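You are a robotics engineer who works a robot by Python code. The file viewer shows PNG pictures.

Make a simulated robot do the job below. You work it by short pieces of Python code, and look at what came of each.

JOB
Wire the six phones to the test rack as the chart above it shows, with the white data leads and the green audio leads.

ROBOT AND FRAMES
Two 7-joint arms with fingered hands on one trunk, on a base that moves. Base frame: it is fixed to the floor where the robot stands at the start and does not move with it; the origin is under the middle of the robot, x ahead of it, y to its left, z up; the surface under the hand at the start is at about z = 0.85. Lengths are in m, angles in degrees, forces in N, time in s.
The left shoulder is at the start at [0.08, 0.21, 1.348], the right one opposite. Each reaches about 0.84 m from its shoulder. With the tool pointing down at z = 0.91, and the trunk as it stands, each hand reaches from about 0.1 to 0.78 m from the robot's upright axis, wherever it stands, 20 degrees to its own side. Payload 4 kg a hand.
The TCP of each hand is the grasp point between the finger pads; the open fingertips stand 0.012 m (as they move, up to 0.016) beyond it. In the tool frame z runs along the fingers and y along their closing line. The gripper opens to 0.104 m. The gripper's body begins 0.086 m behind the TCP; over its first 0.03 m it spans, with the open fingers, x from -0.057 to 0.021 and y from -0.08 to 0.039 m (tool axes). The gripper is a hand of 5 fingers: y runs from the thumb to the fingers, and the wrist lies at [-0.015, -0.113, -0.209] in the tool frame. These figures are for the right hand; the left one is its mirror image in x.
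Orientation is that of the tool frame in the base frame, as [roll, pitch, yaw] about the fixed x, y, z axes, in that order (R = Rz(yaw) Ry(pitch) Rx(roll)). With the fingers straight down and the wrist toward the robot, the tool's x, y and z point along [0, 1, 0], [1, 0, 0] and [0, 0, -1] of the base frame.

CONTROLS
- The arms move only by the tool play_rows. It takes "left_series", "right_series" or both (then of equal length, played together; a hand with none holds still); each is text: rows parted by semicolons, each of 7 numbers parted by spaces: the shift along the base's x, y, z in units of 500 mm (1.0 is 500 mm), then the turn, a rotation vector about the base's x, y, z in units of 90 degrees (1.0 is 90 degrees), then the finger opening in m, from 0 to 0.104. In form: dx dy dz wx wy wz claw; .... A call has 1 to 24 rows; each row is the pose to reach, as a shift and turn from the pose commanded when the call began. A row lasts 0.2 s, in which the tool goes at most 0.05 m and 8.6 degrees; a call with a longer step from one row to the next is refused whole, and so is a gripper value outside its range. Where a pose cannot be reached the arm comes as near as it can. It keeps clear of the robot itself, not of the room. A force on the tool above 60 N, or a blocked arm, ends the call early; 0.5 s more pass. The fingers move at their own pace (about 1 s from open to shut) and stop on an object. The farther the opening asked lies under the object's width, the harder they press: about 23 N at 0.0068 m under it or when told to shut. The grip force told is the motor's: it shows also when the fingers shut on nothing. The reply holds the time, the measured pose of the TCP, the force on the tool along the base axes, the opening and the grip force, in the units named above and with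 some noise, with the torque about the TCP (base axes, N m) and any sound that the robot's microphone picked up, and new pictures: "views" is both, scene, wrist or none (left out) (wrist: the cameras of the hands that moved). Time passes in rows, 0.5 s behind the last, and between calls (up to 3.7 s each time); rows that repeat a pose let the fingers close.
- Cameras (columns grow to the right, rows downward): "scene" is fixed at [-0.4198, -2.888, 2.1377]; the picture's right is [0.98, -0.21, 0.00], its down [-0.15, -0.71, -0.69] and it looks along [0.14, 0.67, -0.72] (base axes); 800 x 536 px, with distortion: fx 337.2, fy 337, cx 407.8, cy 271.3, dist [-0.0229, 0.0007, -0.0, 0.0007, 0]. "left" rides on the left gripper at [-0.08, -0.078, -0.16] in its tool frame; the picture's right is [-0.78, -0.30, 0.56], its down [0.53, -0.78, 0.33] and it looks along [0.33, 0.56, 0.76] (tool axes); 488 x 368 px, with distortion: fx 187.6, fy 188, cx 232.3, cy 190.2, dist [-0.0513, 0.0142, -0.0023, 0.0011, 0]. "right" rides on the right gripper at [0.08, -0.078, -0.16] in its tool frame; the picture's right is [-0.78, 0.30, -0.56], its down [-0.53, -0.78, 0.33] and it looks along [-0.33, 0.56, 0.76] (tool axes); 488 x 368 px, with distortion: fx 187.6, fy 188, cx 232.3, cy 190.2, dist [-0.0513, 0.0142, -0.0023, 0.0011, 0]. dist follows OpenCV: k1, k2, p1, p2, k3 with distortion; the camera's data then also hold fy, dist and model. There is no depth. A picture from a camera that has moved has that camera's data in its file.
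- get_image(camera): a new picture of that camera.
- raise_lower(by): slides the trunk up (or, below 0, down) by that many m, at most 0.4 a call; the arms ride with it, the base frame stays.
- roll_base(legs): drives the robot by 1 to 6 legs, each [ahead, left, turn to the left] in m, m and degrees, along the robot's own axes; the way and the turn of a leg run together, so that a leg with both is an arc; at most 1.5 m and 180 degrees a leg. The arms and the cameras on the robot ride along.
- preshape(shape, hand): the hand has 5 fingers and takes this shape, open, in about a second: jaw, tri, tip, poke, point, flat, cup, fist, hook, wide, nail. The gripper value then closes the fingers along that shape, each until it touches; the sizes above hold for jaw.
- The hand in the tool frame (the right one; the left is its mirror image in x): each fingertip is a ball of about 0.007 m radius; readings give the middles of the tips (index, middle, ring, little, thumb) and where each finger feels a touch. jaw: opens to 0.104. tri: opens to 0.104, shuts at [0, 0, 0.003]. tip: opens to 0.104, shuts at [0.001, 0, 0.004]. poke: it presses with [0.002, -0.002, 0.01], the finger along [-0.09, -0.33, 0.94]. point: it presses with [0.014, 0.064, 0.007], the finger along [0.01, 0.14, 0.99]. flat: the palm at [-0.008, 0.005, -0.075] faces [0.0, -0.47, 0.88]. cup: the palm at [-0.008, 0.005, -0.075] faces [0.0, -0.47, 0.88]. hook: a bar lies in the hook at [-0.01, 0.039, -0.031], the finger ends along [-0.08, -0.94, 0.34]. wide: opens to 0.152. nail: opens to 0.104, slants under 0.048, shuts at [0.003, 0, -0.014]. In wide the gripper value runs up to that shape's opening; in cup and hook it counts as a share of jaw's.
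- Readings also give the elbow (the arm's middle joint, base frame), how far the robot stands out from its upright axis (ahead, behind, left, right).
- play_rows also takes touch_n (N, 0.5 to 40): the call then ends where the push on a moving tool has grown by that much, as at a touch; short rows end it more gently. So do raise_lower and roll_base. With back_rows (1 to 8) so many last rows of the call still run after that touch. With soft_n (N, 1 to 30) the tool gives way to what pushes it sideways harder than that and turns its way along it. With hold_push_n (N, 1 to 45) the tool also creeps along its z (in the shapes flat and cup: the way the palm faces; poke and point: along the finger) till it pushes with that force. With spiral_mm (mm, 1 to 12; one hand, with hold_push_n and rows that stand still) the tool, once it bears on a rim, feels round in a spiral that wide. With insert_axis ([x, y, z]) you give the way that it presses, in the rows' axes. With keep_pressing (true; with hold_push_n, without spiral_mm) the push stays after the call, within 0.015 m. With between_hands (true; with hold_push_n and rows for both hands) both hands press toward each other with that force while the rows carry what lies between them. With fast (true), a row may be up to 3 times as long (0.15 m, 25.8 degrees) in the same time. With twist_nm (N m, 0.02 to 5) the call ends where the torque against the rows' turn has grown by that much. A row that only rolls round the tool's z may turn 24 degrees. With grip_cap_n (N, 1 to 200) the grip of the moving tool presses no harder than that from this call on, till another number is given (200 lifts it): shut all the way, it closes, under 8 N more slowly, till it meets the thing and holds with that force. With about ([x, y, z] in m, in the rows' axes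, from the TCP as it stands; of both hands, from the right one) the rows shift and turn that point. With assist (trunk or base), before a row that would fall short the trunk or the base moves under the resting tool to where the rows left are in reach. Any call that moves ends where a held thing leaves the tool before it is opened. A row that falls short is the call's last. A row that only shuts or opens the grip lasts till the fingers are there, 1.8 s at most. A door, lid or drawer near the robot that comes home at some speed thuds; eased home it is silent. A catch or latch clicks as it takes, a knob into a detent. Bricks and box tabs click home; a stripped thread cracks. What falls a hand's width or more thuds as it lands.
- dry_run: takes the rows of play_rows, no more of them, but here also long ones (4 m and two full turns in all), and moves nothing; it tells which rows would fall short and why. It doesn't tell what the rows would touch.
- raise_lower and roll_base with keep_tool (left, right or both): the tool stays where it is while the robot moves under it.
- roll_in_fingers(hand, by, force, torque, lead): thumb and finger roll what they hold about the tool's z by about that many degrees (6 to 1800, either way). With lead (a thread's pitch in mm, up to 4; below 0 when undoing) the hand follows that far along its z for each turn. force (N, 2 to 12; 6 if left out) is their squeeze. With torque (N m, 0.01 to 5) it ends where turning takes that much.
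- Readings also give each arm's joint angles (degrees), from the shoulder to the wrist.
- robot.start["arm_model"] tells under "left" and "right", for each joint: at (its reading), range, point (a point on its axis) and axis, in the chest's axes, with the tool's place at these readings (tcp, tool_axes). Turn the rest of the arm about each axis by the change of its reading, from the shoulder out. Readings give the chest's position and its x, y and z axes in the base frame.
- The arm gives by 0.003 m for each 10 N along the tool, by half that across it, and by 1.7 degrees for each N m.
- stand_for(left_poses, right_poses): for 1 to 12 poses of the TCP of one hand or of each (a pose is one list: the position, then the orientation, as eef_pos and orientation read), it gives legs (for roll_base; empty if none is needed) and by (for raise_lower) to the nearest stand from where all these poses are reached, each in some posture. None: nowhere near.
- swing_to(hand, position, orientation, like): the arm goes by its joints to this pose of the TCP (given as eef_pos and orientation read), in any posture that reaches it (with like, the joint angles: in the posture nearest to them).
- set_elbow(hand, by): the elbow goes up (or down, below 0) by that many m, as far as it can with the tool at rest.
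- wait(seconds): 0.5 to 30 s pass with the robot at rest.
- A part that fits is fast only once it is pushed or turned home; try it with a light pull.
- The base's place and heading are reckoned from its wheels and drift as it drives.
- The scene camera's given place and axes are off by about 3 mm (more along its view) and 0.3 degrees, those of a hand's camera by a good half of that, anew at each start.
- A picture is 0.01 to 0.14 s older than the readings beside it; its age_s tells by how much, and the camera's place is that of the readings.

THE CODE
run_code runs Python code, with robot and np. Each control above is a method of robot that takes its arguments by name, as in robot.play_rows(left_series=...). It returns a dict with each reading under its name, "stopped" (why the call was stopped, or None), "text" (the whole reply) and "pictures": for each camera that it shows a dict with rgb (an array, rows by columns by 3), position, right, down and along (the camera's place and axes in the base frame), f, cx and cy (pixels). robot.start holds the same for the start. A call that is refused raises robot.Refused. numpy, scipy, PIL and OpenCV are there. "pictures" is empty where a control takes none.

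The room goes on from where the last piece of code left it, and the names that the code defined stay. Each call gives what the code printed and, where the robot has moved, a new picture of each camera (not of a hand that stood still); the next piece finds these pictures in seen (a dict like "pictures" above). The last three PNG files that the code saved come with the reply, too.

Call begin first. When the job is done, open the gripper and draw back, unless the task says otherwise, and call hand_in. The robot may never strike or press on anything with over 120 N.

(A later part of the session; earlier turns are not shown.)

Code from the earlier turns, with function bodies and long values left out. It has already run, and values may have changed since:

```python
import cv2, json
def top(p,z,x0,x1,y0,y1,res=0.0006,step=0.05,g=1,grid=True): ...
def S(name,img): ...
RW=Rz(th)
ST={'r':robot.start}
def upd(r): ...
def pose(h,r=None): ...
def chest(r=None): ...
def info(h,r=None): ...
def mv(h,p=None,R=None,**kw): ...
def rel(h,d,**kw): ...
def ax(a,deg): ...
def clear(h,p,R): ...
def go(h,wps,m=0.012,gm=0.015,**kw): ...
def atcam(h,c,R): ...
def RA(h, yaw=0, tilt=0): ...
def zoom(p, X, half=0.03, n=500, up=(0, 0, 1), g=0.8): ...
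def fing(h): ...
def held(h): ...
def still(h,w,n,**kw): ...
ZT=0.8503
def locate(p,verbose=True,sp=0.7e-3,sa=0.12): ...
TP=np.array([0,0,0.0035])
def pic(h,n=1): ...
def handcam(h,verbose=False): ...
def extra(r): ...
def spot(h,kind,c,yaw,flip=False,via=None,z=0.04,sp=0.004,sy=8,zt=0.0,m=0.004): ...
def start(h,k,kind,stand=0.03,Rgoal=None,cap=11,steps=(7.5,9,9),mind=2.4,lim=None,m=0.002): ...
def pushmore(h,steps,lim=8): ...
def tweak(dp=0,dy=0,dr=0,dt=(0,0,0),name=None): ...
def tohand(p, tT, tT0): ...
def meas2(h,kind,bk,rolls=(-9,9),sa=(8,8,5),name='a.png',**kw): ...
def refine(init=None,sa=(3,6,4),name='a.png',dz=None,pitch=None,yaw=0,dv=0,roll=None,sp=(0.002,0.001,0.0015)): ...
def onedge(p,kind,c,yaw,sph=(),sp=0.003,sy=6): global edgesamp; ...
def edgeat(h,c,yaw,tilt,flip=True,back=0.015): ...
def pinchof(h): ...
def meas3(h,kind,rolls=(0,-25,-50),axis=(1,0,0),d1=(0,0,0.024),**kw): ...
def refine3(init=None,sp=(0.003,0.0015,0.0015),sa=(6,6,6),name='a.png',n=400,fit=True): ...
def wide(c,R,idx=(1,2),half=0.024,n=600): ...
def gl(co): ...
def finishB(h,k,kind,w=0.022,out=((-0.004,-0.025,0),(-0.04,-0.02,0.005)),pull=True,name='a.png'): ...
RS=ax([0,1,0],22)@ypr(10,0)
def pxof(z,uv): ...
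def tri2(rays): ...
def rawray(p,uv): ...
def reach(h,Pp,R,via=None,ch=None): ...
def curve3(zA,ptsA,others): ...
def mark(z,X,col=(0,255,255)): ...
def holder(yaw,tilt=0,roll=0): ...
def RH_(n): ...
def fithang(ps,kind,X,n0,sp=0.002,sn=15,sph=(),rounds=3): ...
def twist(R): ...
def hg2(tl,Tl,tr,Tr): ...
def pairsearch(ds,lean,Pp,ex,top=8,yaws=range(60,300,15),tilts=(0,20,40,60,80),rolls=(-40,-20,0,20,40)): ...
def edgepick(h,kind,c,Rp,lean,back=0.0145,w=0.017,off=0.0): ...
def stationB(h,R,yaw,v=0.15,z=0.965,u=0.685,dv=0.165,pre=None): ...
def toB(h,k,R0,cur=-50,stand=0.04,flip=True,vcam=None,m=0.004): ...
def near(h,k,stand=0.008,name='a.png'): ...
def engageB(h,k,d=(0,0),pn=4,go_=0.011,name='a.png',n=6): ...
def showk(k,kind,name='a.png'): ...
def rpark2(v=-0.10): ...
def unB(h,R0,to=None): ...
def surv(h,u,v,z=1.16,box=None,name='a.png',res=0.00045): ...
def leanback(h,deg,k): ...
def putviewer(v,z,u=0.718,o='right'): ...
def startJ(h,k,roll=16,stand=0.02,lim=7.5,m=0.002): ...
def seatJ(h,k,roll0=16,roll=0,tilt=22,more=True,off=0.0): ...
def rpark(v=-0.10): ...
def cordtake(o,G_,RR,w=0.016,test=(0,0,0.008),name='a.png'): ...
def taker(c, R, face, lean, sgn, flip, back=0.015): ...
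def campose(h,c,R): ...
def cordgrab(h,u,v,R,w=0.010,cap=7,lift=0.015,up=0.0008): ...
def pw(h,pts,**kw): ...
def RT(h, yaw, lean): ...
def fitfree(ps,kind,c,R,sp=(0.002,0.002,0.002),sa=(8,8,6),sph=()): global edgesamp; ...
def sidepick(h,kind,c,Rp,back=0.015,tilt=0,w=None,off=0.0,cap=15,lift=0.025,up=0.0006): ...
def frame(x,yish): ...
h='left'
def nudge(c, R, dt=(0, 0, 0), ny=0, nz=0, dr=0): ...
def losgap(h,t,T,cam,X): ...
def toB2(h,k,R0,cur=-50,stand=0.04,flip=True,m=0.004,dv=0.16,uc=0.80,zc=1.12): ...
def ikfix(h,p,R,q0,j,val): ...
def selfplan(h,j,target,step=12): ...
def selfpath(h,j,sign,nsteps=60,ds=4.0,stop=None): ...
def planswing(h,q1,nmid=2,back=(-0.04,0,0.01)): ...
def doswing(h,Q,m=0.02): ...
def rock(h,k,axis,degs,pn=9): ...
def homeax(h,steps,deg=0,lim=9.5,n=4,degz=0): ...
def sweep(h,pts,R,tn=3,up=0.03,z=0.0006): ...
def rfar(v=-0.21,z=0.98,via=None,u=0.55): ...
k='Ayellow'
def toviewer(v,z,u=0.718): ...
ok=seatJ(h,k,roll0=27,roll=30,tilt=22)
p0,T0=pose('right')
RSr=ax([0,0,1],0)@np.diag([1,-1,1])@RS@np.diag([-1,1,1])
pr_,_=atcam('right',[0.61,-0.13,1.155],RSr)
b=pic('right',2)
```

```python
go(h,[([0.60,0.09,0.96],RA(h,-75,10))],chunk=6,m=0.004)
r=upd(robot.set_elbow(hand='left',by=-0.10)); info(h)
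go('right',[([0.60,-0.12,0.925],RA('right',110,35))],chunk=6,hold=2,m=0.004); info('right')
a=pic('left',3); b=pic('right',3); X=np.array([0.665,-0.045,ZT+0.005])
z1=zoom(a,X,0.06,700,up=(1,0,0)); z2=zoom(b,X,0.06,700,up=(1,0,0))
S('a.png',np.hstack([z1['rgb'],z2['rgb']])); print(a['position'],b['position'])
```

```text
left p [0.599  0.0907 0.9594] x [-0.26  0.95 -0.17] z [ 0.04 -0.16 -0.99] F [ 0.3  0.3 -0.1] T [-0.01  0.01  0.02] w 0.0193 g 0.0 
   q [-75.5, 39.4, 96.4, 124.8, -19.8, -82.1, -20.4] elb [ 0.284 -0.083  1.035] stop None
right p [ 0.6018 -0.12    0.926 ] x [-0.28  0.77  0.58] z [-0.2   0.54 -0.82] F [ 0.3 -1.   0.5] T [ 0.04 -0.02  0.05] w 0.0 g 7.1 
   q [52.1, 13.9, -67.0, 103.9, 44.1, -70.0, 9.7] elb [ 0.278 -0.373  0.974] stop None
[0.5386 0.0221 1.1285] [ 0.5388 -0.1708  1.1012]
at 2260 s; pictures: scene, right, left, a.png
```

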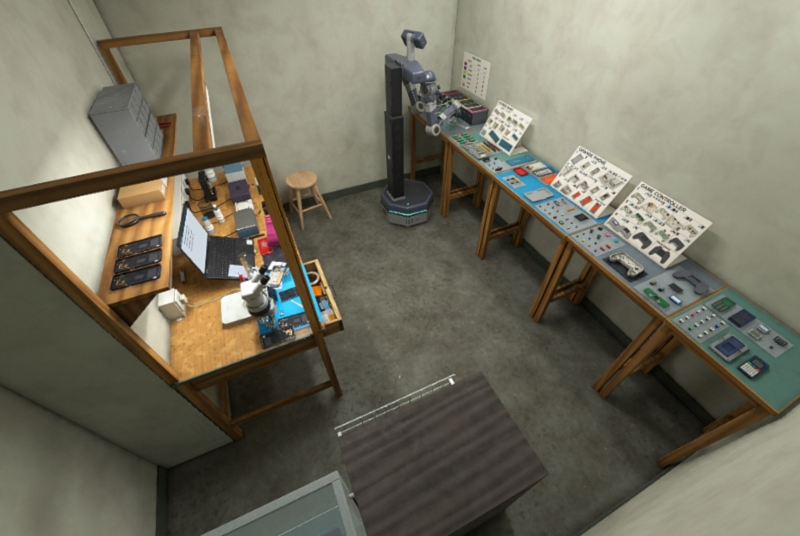

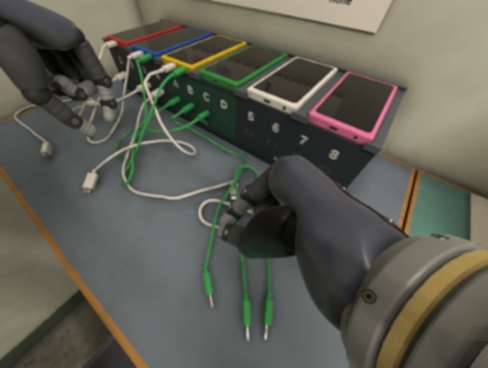

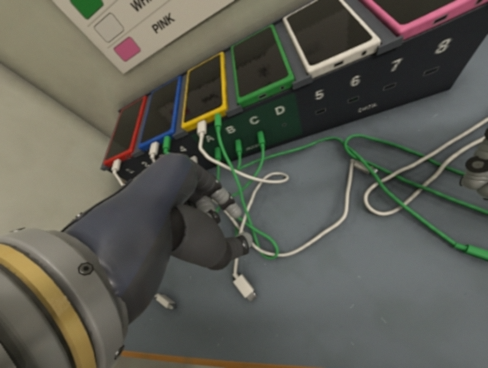

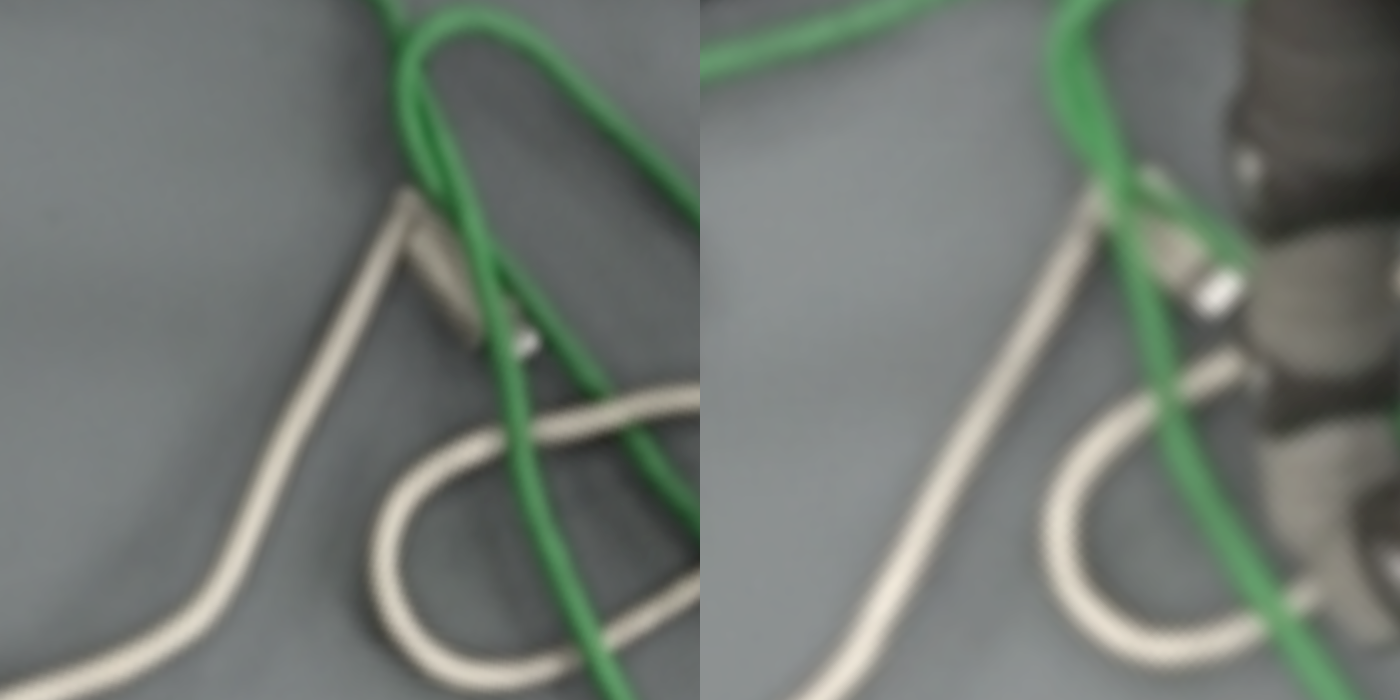

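```python
import inspect
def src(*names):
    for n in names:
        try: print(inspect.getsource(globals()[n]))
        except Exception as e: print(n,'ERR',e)
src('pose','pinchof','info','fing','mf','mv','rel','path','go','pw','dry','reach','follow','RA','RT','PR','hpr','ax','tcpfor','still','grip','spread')
```

```text
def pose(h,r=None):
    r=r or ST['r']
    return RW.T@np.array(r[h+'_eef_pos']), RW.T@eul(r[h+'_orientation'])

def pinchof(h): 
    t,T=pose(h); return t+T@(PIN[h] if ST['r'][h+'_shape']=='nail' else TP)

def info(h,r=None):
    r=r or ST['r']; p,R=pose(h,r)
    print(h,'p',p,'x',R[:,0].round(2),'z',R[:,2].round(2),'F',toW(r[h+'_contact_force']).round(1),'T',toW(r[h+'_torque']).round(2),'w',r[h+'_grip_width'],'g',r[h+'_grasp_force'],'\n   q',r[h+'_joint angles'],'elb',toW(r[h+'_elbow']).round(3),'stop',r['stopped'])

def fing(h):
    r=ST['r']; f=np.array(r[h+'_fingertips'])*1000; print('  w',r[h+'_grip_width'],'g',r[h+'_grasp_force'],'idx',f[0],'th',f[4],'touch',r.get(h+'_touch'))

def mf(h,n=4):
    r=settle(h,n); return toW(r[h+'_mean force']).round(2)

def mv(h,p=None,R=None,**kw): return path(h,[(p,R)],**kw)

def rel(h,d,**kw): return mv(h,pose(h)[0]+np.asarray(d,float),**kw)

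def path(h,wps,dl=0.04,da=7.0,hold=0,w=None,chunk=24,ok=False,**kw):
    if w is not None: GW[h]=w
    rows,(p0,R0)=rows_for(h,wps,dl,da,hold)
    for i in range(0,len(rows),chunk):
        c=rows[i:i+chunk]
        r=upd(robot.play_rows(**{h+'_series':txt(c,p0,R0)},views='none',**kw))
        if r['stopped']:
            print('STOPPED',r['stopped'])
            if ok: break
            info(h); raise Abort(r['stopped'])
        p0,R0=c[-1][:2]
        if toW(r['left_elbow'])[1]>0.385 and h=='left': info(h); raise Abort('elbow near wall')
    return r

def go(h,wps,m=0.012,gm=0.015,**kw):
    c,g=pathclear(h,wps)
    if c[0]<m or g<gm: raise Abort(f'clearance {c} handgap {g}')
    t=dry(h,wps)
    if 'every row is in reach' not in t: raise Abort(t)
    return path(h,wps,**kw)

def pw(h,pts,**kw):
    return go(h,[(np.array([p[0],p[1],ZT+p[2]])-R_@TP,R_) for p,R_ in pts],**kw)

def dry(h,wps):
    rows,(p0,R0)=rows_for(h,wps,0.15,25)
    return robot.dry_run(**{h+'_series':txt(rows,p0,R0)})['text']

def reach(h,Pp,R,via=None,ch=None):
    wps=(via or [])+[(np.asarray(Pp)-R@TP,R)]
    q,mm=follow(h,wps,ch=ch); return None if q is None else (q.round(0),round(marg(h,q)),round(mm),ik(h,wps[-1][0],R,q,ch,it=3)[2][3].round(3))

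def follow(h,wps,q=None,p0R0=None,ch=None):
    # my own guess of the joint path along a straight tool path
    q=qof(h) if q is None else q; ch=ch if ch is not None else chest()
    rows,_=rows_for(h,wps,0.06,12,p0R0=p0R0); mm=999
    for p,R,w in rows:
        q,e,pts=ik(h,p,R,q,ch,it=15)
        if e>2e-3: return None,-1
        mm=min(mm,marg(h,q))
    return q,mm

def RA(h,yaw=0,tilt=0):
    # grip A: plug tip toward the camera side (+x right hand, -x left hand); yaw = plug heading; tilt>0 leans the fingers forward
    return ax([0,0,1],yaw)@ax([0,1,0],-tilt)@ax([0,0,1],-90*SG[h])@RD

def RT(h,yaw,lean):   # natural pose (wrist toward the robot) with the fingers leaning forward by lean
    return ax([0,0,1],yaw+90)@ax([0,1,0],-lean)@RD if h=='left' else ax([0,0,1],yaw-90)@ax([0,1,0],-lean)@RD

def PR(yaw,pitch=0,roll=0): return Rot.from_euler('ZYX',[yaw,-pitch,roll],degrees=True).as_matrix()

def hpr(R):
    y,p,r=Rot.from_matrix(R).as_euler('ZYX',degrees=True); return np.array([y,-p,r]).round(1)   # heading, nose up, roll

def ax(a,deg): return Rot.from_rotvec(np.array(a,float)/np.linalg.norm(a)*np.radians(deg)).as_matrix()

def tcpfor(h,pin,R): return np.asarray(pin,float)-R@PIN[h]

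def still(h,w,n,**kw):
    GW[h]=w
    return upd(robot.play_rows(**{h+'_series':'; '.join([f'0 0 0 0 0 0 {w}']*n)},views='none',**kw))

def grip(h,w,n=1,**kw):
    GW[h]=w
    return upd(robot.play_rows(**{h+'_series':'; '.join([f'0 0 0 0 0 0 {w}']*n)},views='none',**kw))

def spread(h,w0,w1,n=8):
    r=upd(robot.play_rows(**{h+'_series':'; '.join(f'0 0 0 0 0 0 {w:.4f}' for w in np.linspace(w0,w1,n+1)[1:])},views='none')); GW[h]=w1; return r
at 2260 s; pictures: none, as the robot has not moved
```

```python
a=pic('left',2); b=pic('right',2); s=robot.get_image(camera='scene')['pictures']['scene']
S('a.png',np.hstack([cv2.resize(a['rgb'],None,fx=1.6,fy=1.6,interpolation=cv2.INTER_CUBIC),cv2.resize(b['rgb'],None,fx=1.6,fy=1.6,interpolation=cv2.INTER_CUBIC)]))
S('b.png',top(a,ZT+0.003,0.46,0.78,-0.28,0.3,0.0005,0.02,g=0.8,grid=False))
S('c.png',top(b,ZT+0.003,0.46,0.78,-0.28,0.3,0.0005,0.02,g=0.8,grid=False))
```

```text
at 2260 s; pictures: a.png, b.png, c.png
```

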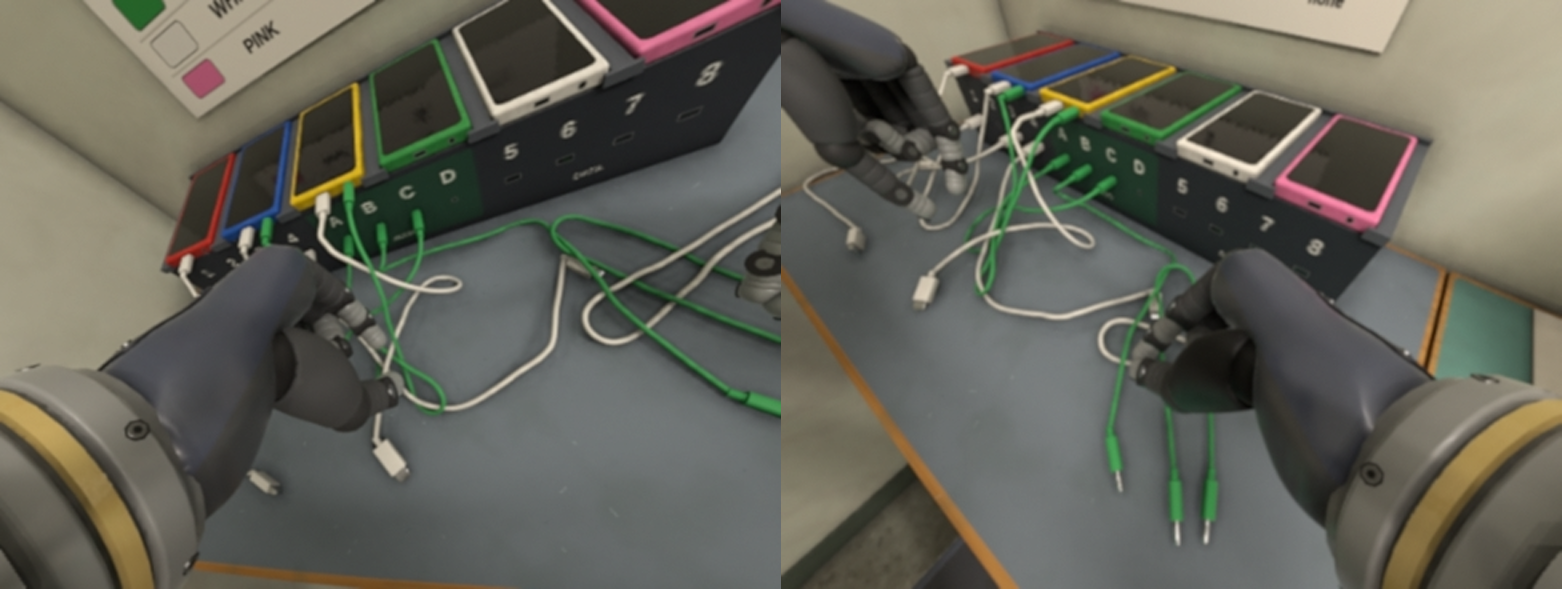

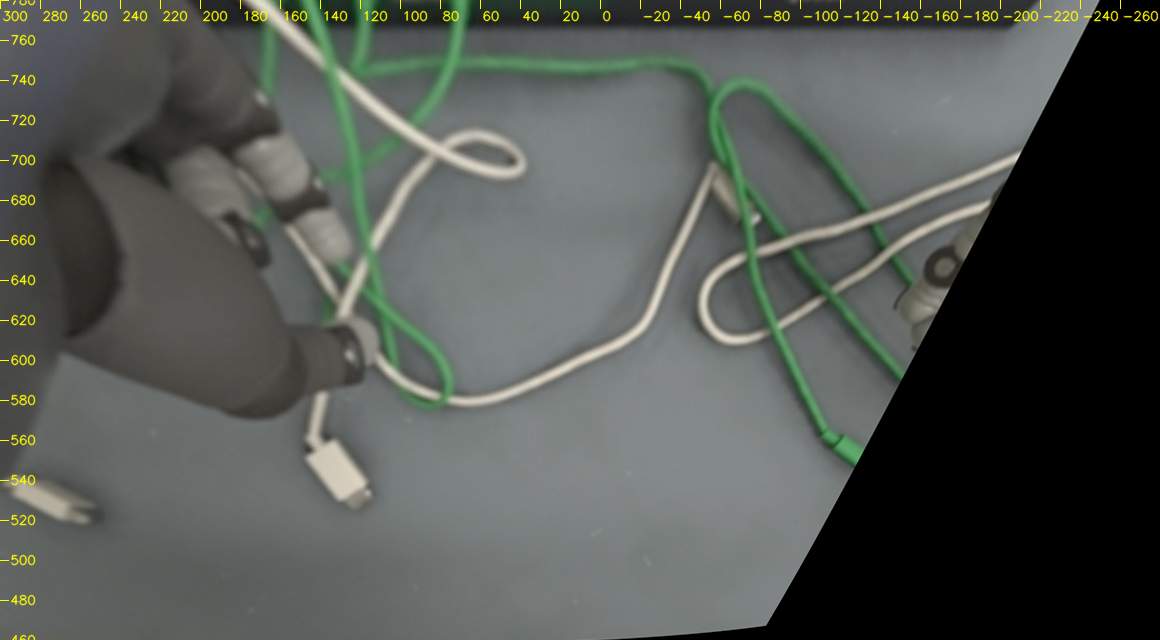

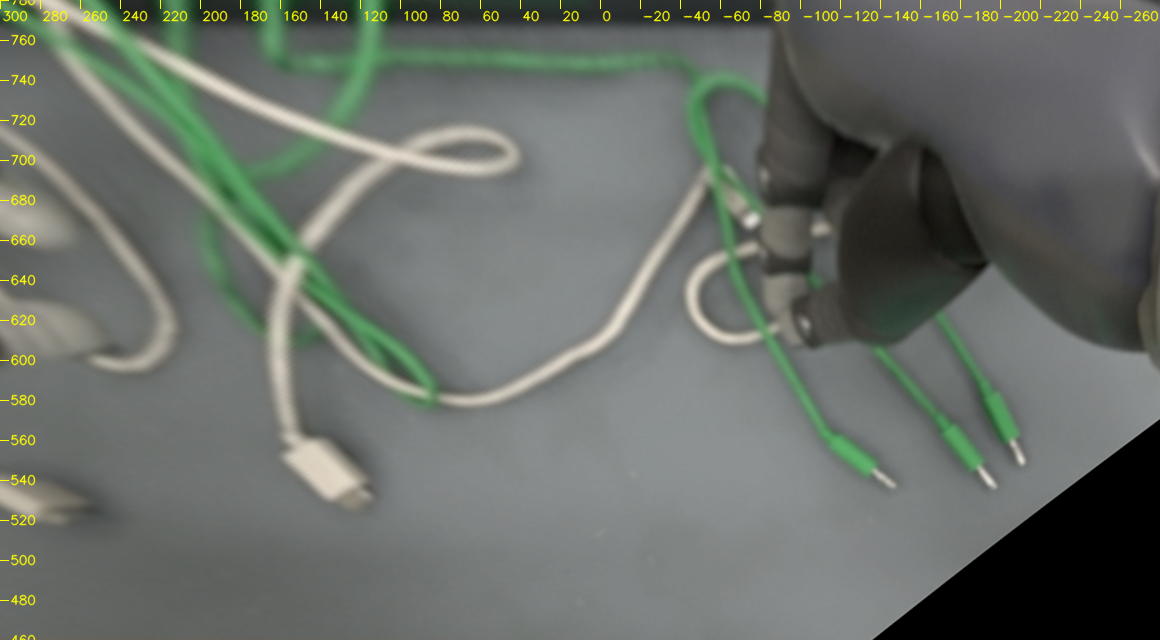

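```python
r=ST['r']
print({k:v for k,v in r.items() if k not in ('pictures','text') and not k.startswith(('left','right'))})
print(chest()); print(RW)
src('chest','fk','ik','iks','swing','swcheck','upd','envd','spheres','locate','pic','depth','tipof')
S('a.png',cv2.resize(s['rgb'][60:330,330:760],None,fx=3,fy=3,interpolation=cv2.INTER_CUBIC))
```

```text
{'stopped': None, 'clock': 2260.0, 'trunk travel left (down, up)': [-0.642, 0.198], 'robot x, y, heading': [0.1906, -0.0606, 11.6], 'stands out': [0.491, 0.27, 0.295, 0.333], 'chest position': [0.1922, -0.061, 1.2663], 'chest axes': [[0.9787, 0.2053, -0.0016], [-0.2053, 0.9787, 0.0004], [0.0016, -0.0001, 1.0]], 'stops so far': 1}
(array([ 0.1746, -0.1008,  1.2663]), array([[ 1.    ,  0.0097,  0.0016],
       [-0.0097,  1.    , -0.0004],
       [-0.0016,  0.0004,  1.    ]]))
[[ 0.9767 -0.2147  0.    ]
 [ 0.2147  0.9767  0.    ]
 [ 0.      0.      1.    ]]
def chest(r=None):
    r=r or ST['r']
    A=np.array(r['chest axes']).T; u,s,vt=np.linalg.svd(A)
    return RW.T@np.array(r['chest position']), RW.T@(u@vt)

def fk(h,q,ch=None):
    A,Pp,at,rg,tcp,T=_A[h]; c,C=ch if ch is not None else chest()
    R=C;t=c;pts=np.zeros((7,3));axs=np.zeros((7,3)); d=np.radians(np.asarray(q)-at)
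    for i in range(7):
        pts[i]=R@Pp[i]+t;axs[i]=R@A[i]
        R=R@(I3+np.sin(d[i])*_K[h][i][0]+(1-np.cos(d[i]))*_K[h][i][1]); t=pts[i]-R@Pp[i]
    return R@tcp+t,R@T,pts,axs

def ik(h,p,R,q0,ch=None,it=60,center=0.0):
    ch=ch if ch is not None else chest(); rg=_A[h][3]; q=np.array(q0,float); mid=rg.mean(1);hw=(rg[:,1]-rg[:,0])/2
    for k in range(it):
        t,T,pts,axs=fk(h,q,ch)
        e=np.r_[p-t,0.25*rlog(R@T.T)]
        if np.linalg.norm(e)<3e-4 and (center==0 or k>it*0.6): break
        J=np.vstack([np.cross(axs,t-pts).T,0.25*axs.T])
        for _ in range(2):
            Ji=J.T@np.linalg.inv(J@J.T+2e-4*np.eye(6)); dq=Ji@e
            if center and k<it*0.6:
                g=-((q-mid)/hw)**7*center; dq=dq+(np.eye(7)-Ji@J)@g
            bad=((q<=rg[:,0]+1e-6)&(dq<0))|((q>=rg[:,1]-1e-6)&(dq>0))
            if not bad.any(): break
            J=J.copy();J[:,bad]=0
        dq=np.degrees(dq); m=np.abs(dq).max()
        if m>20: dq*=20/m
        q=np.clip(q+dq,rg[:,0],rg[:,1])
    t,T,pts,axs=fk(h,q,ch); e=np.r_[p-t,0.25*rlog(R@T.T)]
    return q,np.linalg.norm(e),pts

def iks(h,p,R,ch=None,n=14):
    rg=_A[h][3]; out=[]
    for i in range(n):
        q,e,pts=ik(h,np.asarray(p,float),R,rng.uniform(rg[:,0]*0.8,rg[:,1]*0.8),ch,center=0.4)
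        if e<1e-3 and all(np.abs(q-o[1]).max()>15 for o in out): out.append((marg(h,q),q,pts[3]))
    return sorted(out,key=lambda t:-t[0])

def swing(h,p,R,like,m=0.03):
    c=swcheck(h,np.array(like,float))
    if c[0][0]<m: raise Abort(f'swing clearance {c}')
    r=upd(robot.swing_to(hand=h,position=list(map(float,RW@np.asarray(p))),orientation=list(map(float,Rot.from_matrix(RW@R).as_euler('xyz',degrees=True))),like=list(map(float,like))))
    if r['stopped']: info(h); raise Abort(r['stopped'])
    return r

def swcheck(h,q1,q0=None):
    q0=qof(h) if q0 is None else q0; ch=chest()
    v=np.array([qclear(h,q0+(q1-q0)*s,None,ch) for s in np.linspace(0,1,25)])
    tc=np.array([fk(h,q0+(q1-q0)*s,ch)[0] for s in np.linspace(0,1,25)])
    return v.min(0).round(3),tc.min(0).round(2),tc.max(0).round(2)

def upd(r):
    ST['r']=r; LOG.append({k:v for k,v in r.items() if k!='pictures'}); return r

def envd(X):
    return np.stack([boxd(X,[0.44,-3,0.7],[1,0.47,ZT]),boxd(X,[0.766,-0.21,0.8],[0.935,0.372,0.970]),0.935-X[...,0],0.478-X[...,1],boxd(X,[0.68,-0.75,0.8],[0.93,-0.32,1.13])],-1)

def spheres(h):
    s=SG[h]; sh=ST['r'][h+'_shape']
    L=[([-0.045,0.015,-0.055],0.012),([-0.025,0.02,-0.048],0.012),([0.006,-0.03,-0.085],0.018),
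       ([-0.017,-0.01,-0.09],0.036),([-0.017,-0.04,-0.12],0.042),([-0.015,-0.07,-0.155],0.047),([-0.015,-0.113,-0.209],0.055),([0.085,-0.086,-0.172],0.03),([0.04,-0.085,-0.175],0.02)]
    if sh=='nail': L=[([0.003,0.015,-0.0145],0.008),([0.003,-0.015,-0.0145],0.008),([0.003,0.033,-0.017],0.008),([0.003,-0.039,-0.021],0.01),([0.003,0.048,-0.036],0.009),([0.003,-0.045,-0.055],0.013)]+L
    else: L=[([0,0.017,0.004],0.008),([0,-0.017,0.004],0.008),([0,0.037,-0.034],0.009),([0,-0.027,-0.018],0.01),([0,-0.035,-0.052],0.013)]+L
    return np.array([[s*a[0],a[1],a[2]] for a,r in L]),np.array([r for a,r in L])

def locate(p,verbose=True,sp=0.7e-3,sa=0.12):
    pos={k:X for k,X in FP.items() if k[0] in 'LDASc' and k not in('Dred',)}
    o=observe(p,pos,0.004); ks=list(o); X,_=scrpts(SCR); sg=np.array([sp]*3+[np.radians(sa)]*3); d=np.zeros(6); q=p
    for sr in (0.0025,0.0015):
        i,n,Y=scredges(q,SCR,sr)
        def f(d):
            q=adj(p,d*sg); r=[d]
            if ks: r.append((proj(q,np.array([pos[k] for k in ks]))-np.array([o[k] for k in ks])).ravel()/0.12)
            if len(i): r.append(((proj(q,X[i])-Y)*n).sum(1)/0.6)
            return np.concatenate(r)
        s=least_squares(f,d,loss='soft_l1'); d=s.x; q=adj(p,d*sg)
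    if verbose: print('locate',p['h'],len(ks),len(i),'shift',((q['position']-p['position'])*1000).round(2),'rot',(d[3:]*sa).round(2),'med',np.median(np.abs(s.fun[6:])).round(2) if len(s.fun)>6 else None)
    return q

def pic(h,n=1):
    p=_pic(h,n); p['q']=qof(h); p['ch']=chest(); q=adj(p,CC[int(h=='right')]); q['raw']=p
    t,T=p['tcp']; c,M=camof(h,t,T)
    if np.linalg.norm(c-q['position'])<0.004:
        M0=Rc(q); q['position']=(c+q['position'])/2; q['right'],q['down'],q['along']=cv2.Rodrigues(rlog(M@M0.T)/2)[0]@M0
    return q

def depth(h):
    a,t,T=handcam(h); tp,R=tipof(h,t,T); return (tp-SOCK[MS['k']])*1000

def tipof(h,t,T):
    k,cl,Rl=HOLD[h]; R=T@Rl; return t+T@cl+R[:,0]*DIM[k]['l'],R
at 2260 s; pictures: a.png
```

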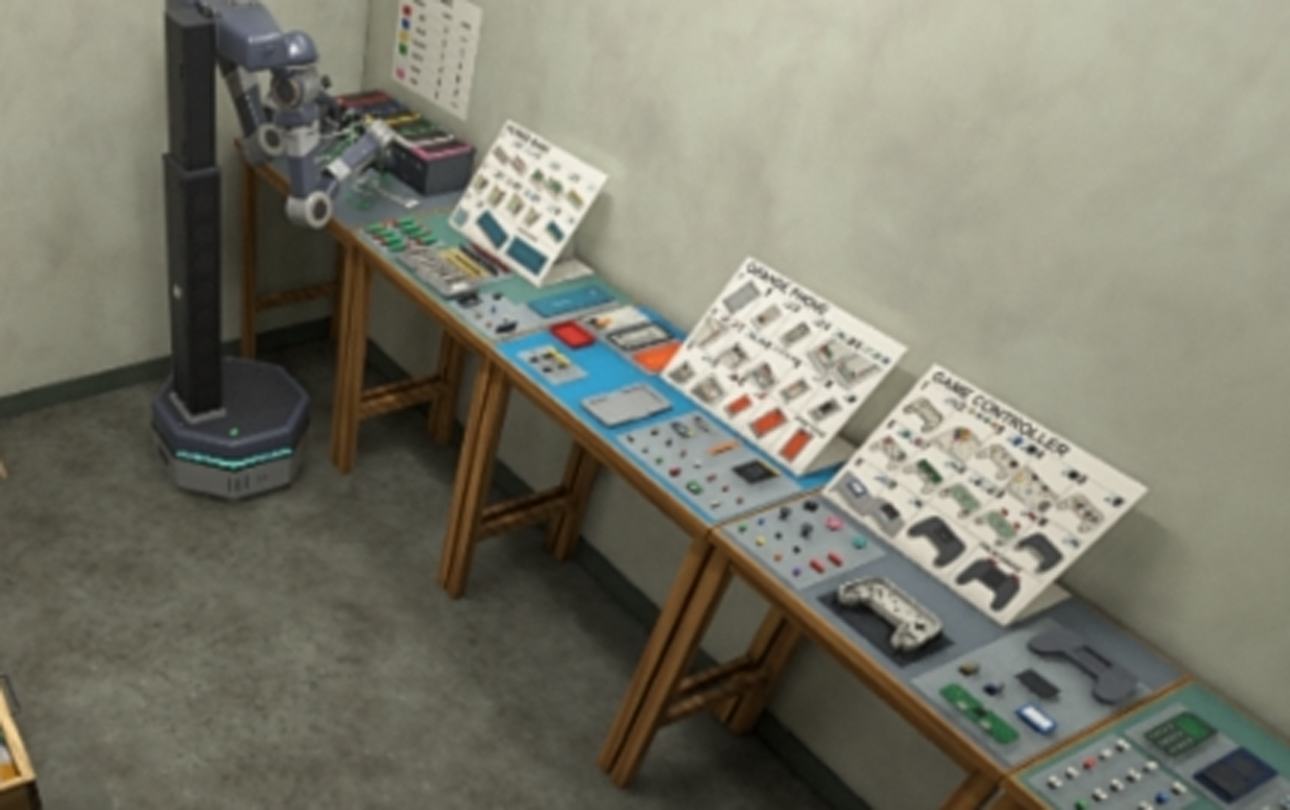

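```python
al=locate(a); br=locate(b)
X0=np.array([0.645,-0.025,ZT+0.005])
z1=zoom(al,X0,0.07,700,up=(1,0,0)); z2=zoom(br,X0,0.07,700,up=(1,0,0))
def gridded(z,step=50):
    im=z['rgb'].copy()
    for x in range(0,im.shape[1],step):
        cv2.line(im,(x,0),(x,6),(255,255,0),1); cv2.putText(im,str(x),(x+2,16),0,0.35,(255,255,0),1)
    for y in range(0,im.shape[0],step):
        cv2.line(im,(0,y),(6,y),(255,255,0),1); cv2.putText(im,str(y),(8,y+4),0,0.35,(255,255,0),1)
    return im
S('a.png',np.hstack([gridded(z1),gridded(z2)]))
print(al['position'],br['position'])
```

```text
locate left 9 28 shift [ 0.56 -0.78  0.28] rot [ 0.02 -0.03  0.01] med 0.18
locate right 9 9 shift [ 0.56  0.06 -0.63] rot [-0.09  0.07 -0.05] med 0.34
[0.5392 0.0213 1.1288] [ 0.5394 -0.1707  1.1006]
at 2260 s; pictures: a.png
```

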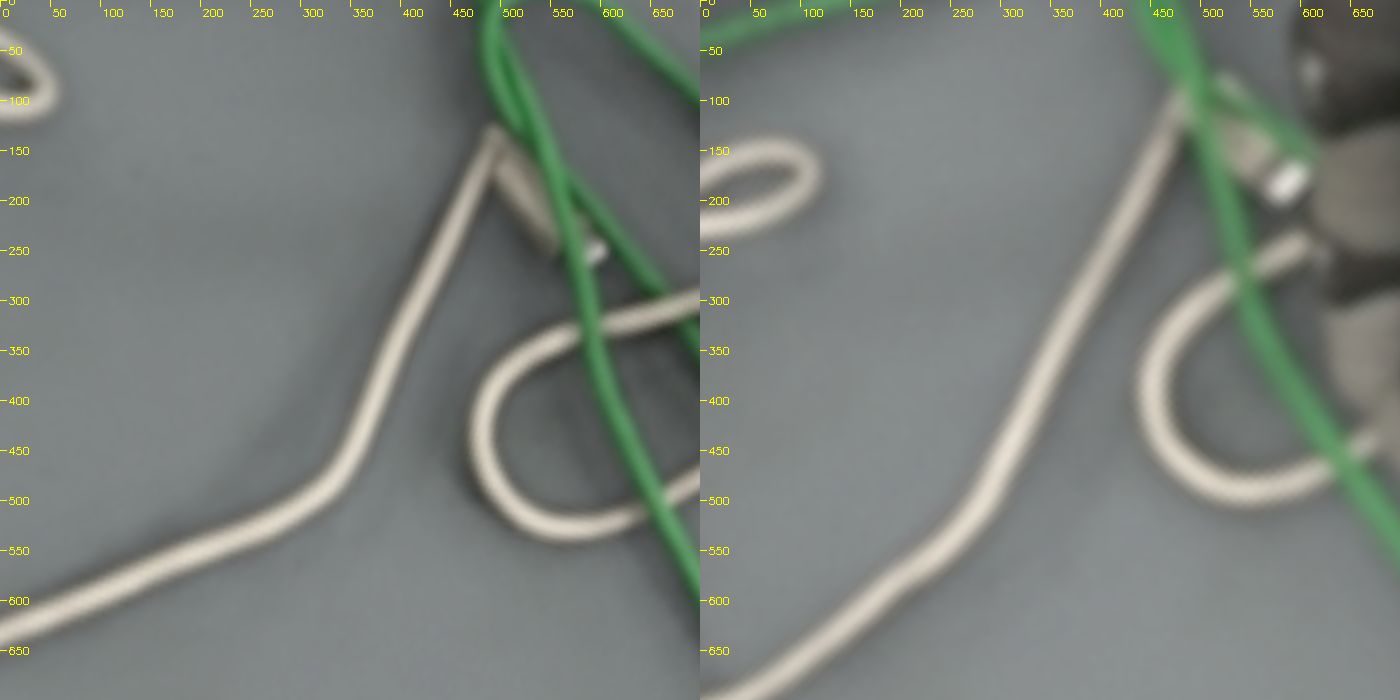

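```python
pl=[(490,142),(462,205),(432,270),(402,335),(378,395),(355,448),(332,482),(280,516),(180,556),(90,598)]
pr=[(482,105),(440,185),(400,255),(355,330),(320,410),(290,485),(255,535),(190,583),(120,640),(40,695)]
C_=curve3(z1,pl,[(z2,pr)]); print(np.c_[(C_[:,:2]*1000).round(1),((C_[:,2]-ZT)*1000).round(1),C_[:,3].round(1)])
print(tri2([pxof(z1,(482,440)),pxof(z2,(452,385))]))
print(tri2([pxof(z1,(592,252)),pxof(z2,(585,184))]))
```

```text
[[694.7 -55.5   5.3  13.7]
 [678.6 -48.6   6.2   0.6]
 [660.9 -40.7  11.2   0.5]
 [644.3 -33.3  16.4   0.3]
 [631.  -28.   18.7   0.3]
 [620.  -23.4  19.7   0.2]
 [613.5 -19.3  18.9   0. ]
 [607.8 -10.3  14.6   0.5]
 [600.4   7.5  11.5   0.1]
 [592.5  23.1   9.7   0.3]]
(array([ 0.6286, -0.0506,  0.8608]), [2.7, 2.7])
(array([ 0.6695, -0.0767,  0.8555]), [0.8, 0.8])
at 2260 s; pictures: none, as the robot has not moved
```

```python
go('right',[([0.59,-0.17,0.97],RA('right',110,35))],m=0.003,gm=0.0,chunk=8); info('right')
G_=np.array([0.6465,-0.0342,ZT+0.0150]); RR=RA('left',-24,8)
print(reach('left',G_+[0,0,0.04],RR), reach('left',G_,RR))
go('left',[(G_+[0,0,0.06]-RR@TP,RR)],m=0.004,gm=0.008,chunk=8,hold=2,w=0.012); info('left')
a=locate(pic('left',2)); b=locate(pic('right',2))
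z1=zoom(a,G_,0.06,600,up=(1,0,0)); z2=zoom(b,G_,0.06,600,up=(1,0,0))
for z in (z1,z2): mark(z,C_[1:7,:3]); mark(z,G_,(255,0,0))
S('a.png',np.hstack([z1['rgb'],z2['rgb']]))
```

```text
right p [ 0.5893 -0.1691  0.9689] x [-0.28  0.77  0.58] z [-0.2   0.54 -0.82] F [0.8 0.5 0.1] T [ 0.02 -0.02 -0.05] w 0.0 g 7.0 
   q [60.0, 16.6, -64.7, 111.1, 50.5, -80.4, 8.6] elb [ 0.273 -0.388  0.981] stop None
(array([-84.,  63.,  94.,  87., -95., -63.,  73.]), 23, 18, array([ 0.263, -0.162,  1.132])) (array([-83.,  61.,  99.,  82., -96., -58.,  78.]), 24, 18, array([ 0.266, -0.157,  1.124]))
left p [ 0.6479 -0.036   0.9294] x [-0.9   0.41 -0.14] z [ 0.12 -0.06 -0.99] F [0.1 0.2 0.8] T [-0.04  0.04 -0.02] w 0.014 g 0.0 
   q [-84.1, 60.2, 87.6, 88.9, -91.0, -69.3, 70.5] elb [ 0.261 -0.152  1.12 ] stop None
locate left 7 49 shift [-0.2  -0.21  0.35] rot [-0.07  0.02  0.02] med 0.29
locate right 4 0 shift [ 0.13 -0.54 -0.22] rot [-0.04  0.08  0.07] med 0.16
at 2263 s; pictures: scene, right, left, a.png
```

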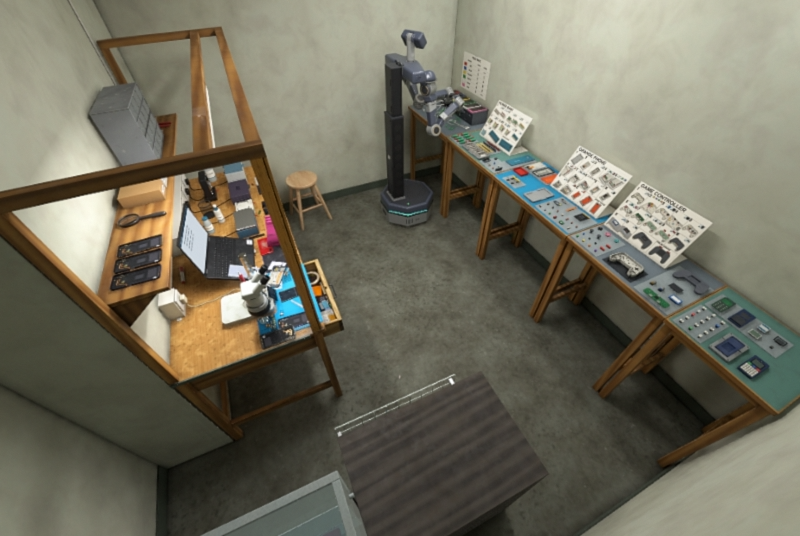

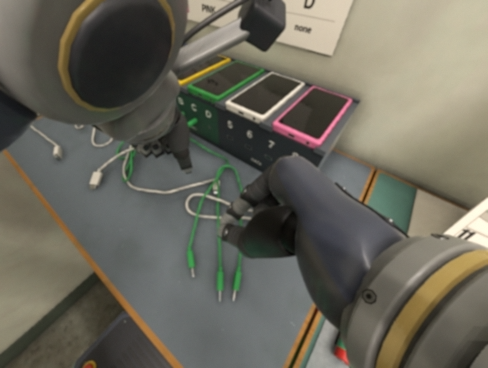

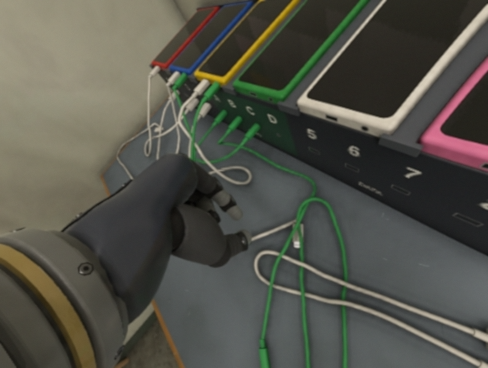

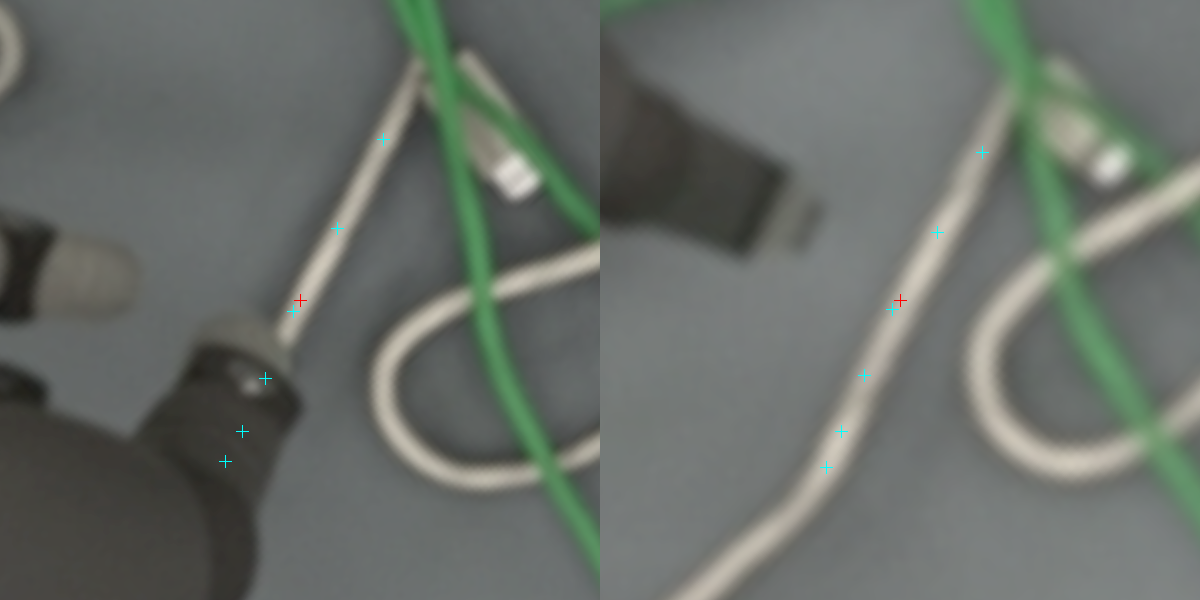

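```python
G_=np.array([0.6465,-0.0340,ZT+0.0140]); tR=G_-RR@TP
mv('left',tR+[0,0,0.02],RR,dl=0.012,hold=1,w=0.012); e=tR+[0,0,0.02]-pose('left')[0]; print(e*1000)
r=mv('left',tR+[e[0]*0.5,e[1]*0.5,0],RR,dl=0.003,hold=2,touch_n=2,ok=True); print('pinch err',((pinchof('left')-G_)*1000).round(1))
a0=pic('left',2)
still('left',0.0,4,grip_cap_n=5); still('left',0.0,2,grip_cap_n=7); fing('left')
rel('left',[0,0,0.01],dl=0.003,hold=2); fing('left')
f=np.array(ST['r']['left_fingertips']); print(np.linalg.norm(f[0]-f[4]))
a=pic('left',2); b=pic('right',2); Pr=pinchof('left')
zs=[zoom(a0,G_,0.05,450),zoom(a,G_,0.05,450),zoom(b,G_,0.05,450)]
S('a.png',np.hstack([z['rgb'] for z in zs]))
```

```text
[ 1.4049 -1.7244  2.0659]
pinch err [ 0.8 -0.7  2.3]
  w 0.0001 g 7.0 idx [-1.6  0.7  3. ] th [ 1.6 -5.3  4.5] touch None
  w 0.0001 g 7.0 idx [-3.5  2.4  4.7] th [ 2.  -4.7  2.9] touch None
0.00915969431804359
at 2272 s; pictures: scene, left, a.png
```

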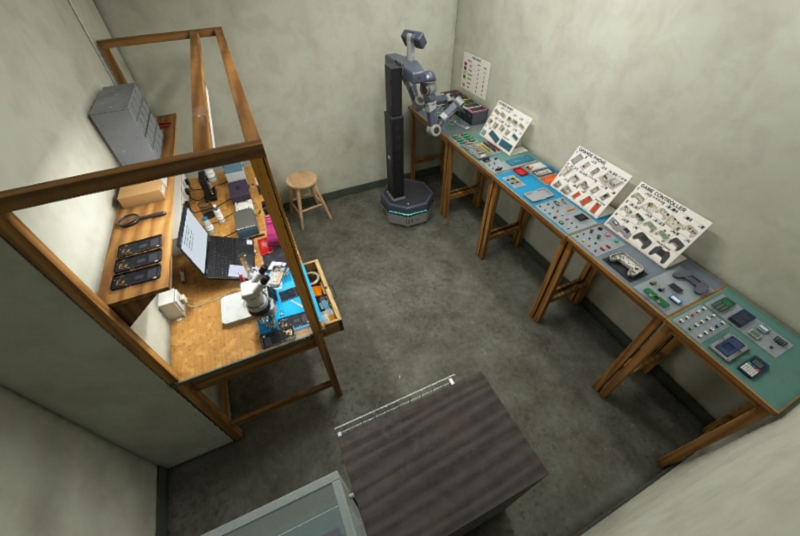

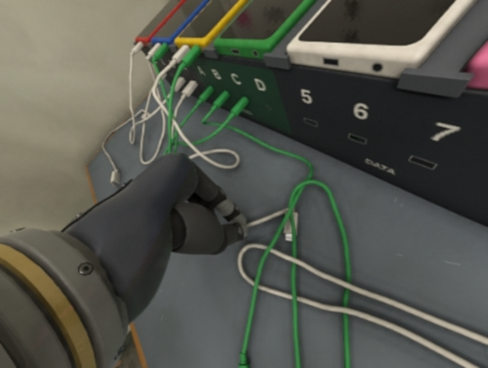

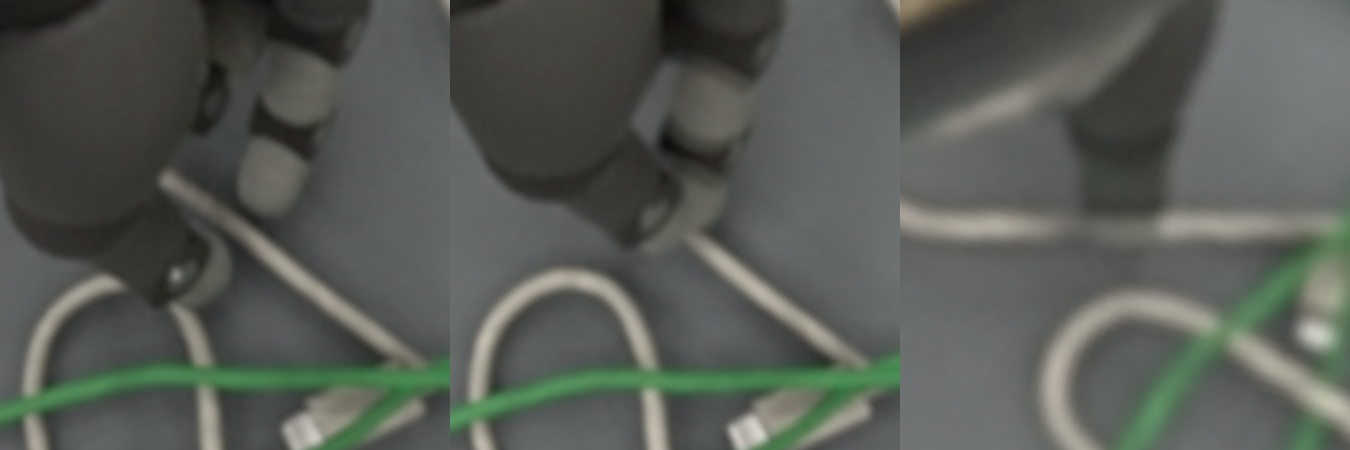

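```python
rel('left',[0,0,0.012],dl=0.006,w=0.012); rel('left',[-0.03,0.03,0.03],dl=0.015,hold=2)
a=locate(pic('left',2)); b=locate(pic('right',2))
X0=np.array([0.645,-0.025,ZT+0.005])
z1=zoom(a,X0,0.06,700,up=(1,0,0)); z2=zoom(b,X0,0.06,700,up=(1,0,0))
for z in (z1,z2): mark(z,C_[1:9,:3])
S('a.png',np.hstack([gridded(z1),gridded(z2)])); print(a['position'],b['position'])
```

```text
locate left 11 36 shift [-0.58 -0.3   1.48] rot [-0.05 -0.    0.11] med 0.35
locate right 6 0 shift [-0.42 -0.35 -0.13] rot [ 0.05  0.06 -0.05] med 0.15
[ 0.6372 -0.0979  1.0893] [ 0.5276 -0.2213  1.1434]
at 2274 s; pictures: scene, left, a.png
```

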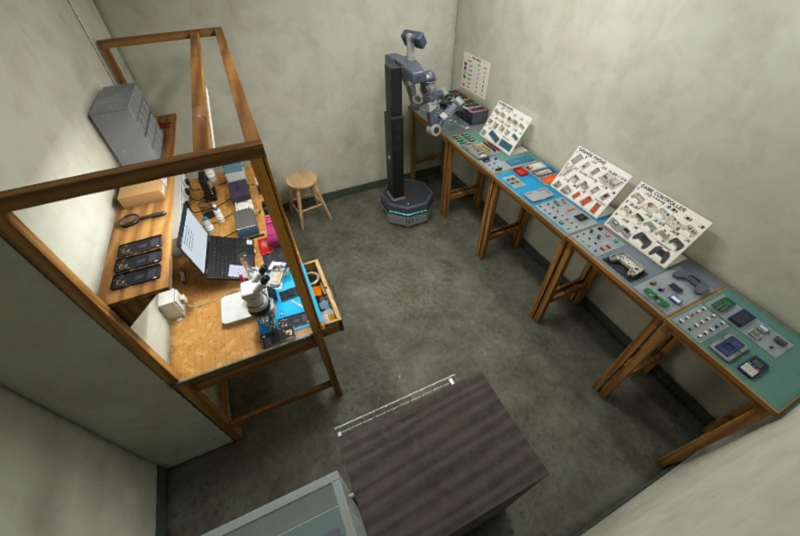

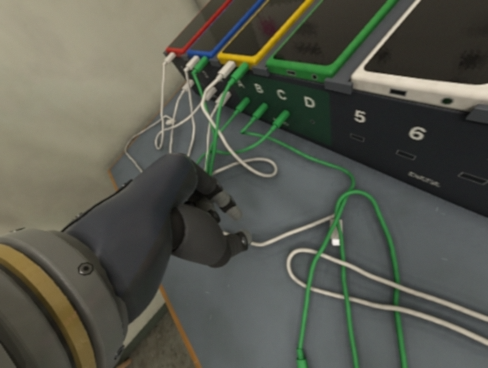

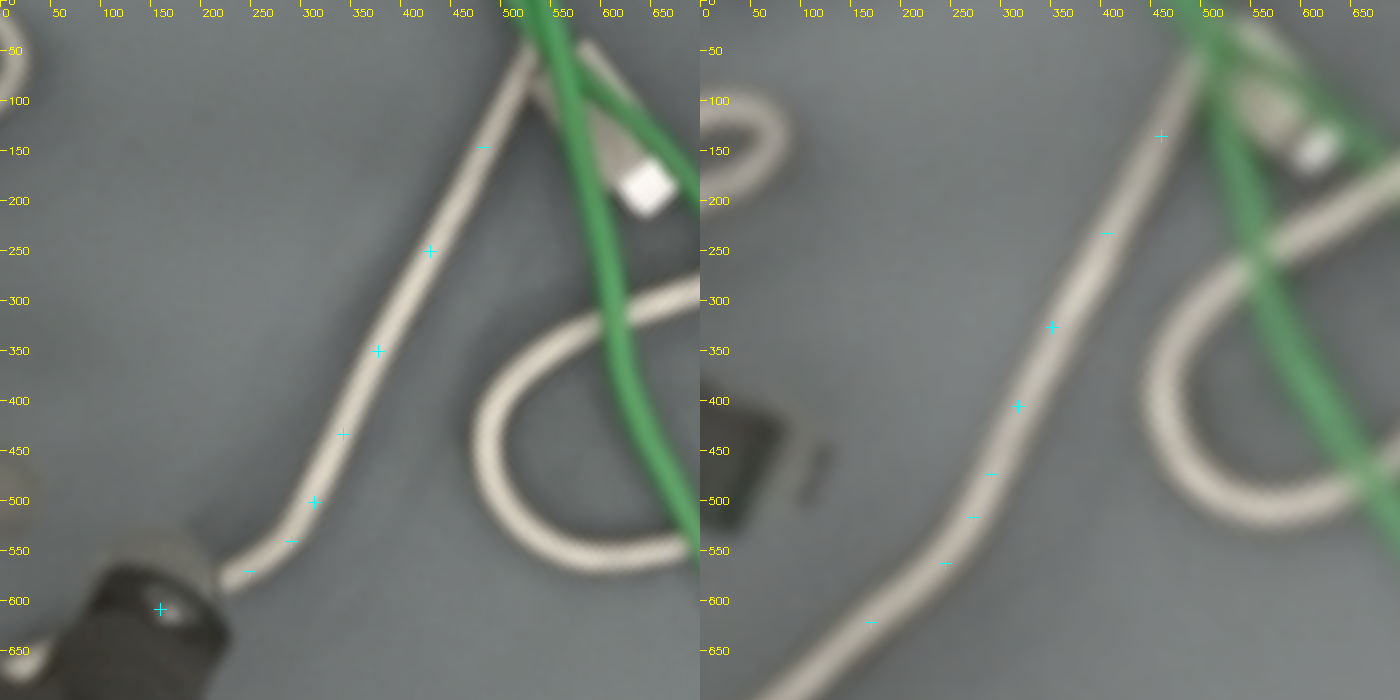

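```python
G_=np.array([0.6445,-0.0334,ZT+0.0125]); tR=G_-RR@TP
mv('left',tR+[0,0,0.025],RR,dl=0.012,hold=1,w=0.012); e=tR+[0,0,0.025]-pose('left')[0]; print(e*1000)
r=mv('left',tR,RR,dl=0.003,hold=2,touch_n=2,ok=True); print('pinch err',((pinchof('left')-G_)*1000).round(1))
a,t1,T1=handcam('left',True); e=G_-(t1+T1@TP); print('by camera',(-e*1000).round(1))
rel('left',e,dl=0.002,hold=2); a,t1,T1=handcam('left'); e=G_-(t1+T1@TP); print('by camera',(-e*1000).round(1)); fing('left')
a0=pic('left',2); b0=pic('right',2)
zs=[zoom(a0,G_,0.03,600),zoom(b0,G_,0.03,600)]
for z in zs: mark(z,C_[1:7,:3]); mark(z,G_,(255,0,0))
S('a.png',np.hstack([z['rgb'] for z in zs]))
```

```text
[ 0.9517  0.788  -1.1341]
pinch err [ 0.2 -0.   1.1]
locate left 13 24 shift [ 0.08 -0.35  0.07] rot [-0.06 -0.01  0.18] med 0.64
by camera [ 0.4 -0.7  1.1]
by camera [-0.1 -0.1  0. ]
  w 0.0124 g 0.0 idx [-1.6 13.2  3.8] th [ -0.1 -13.7   3.4] touch None
at 2279 s; pictures: scene, left, a.png
```

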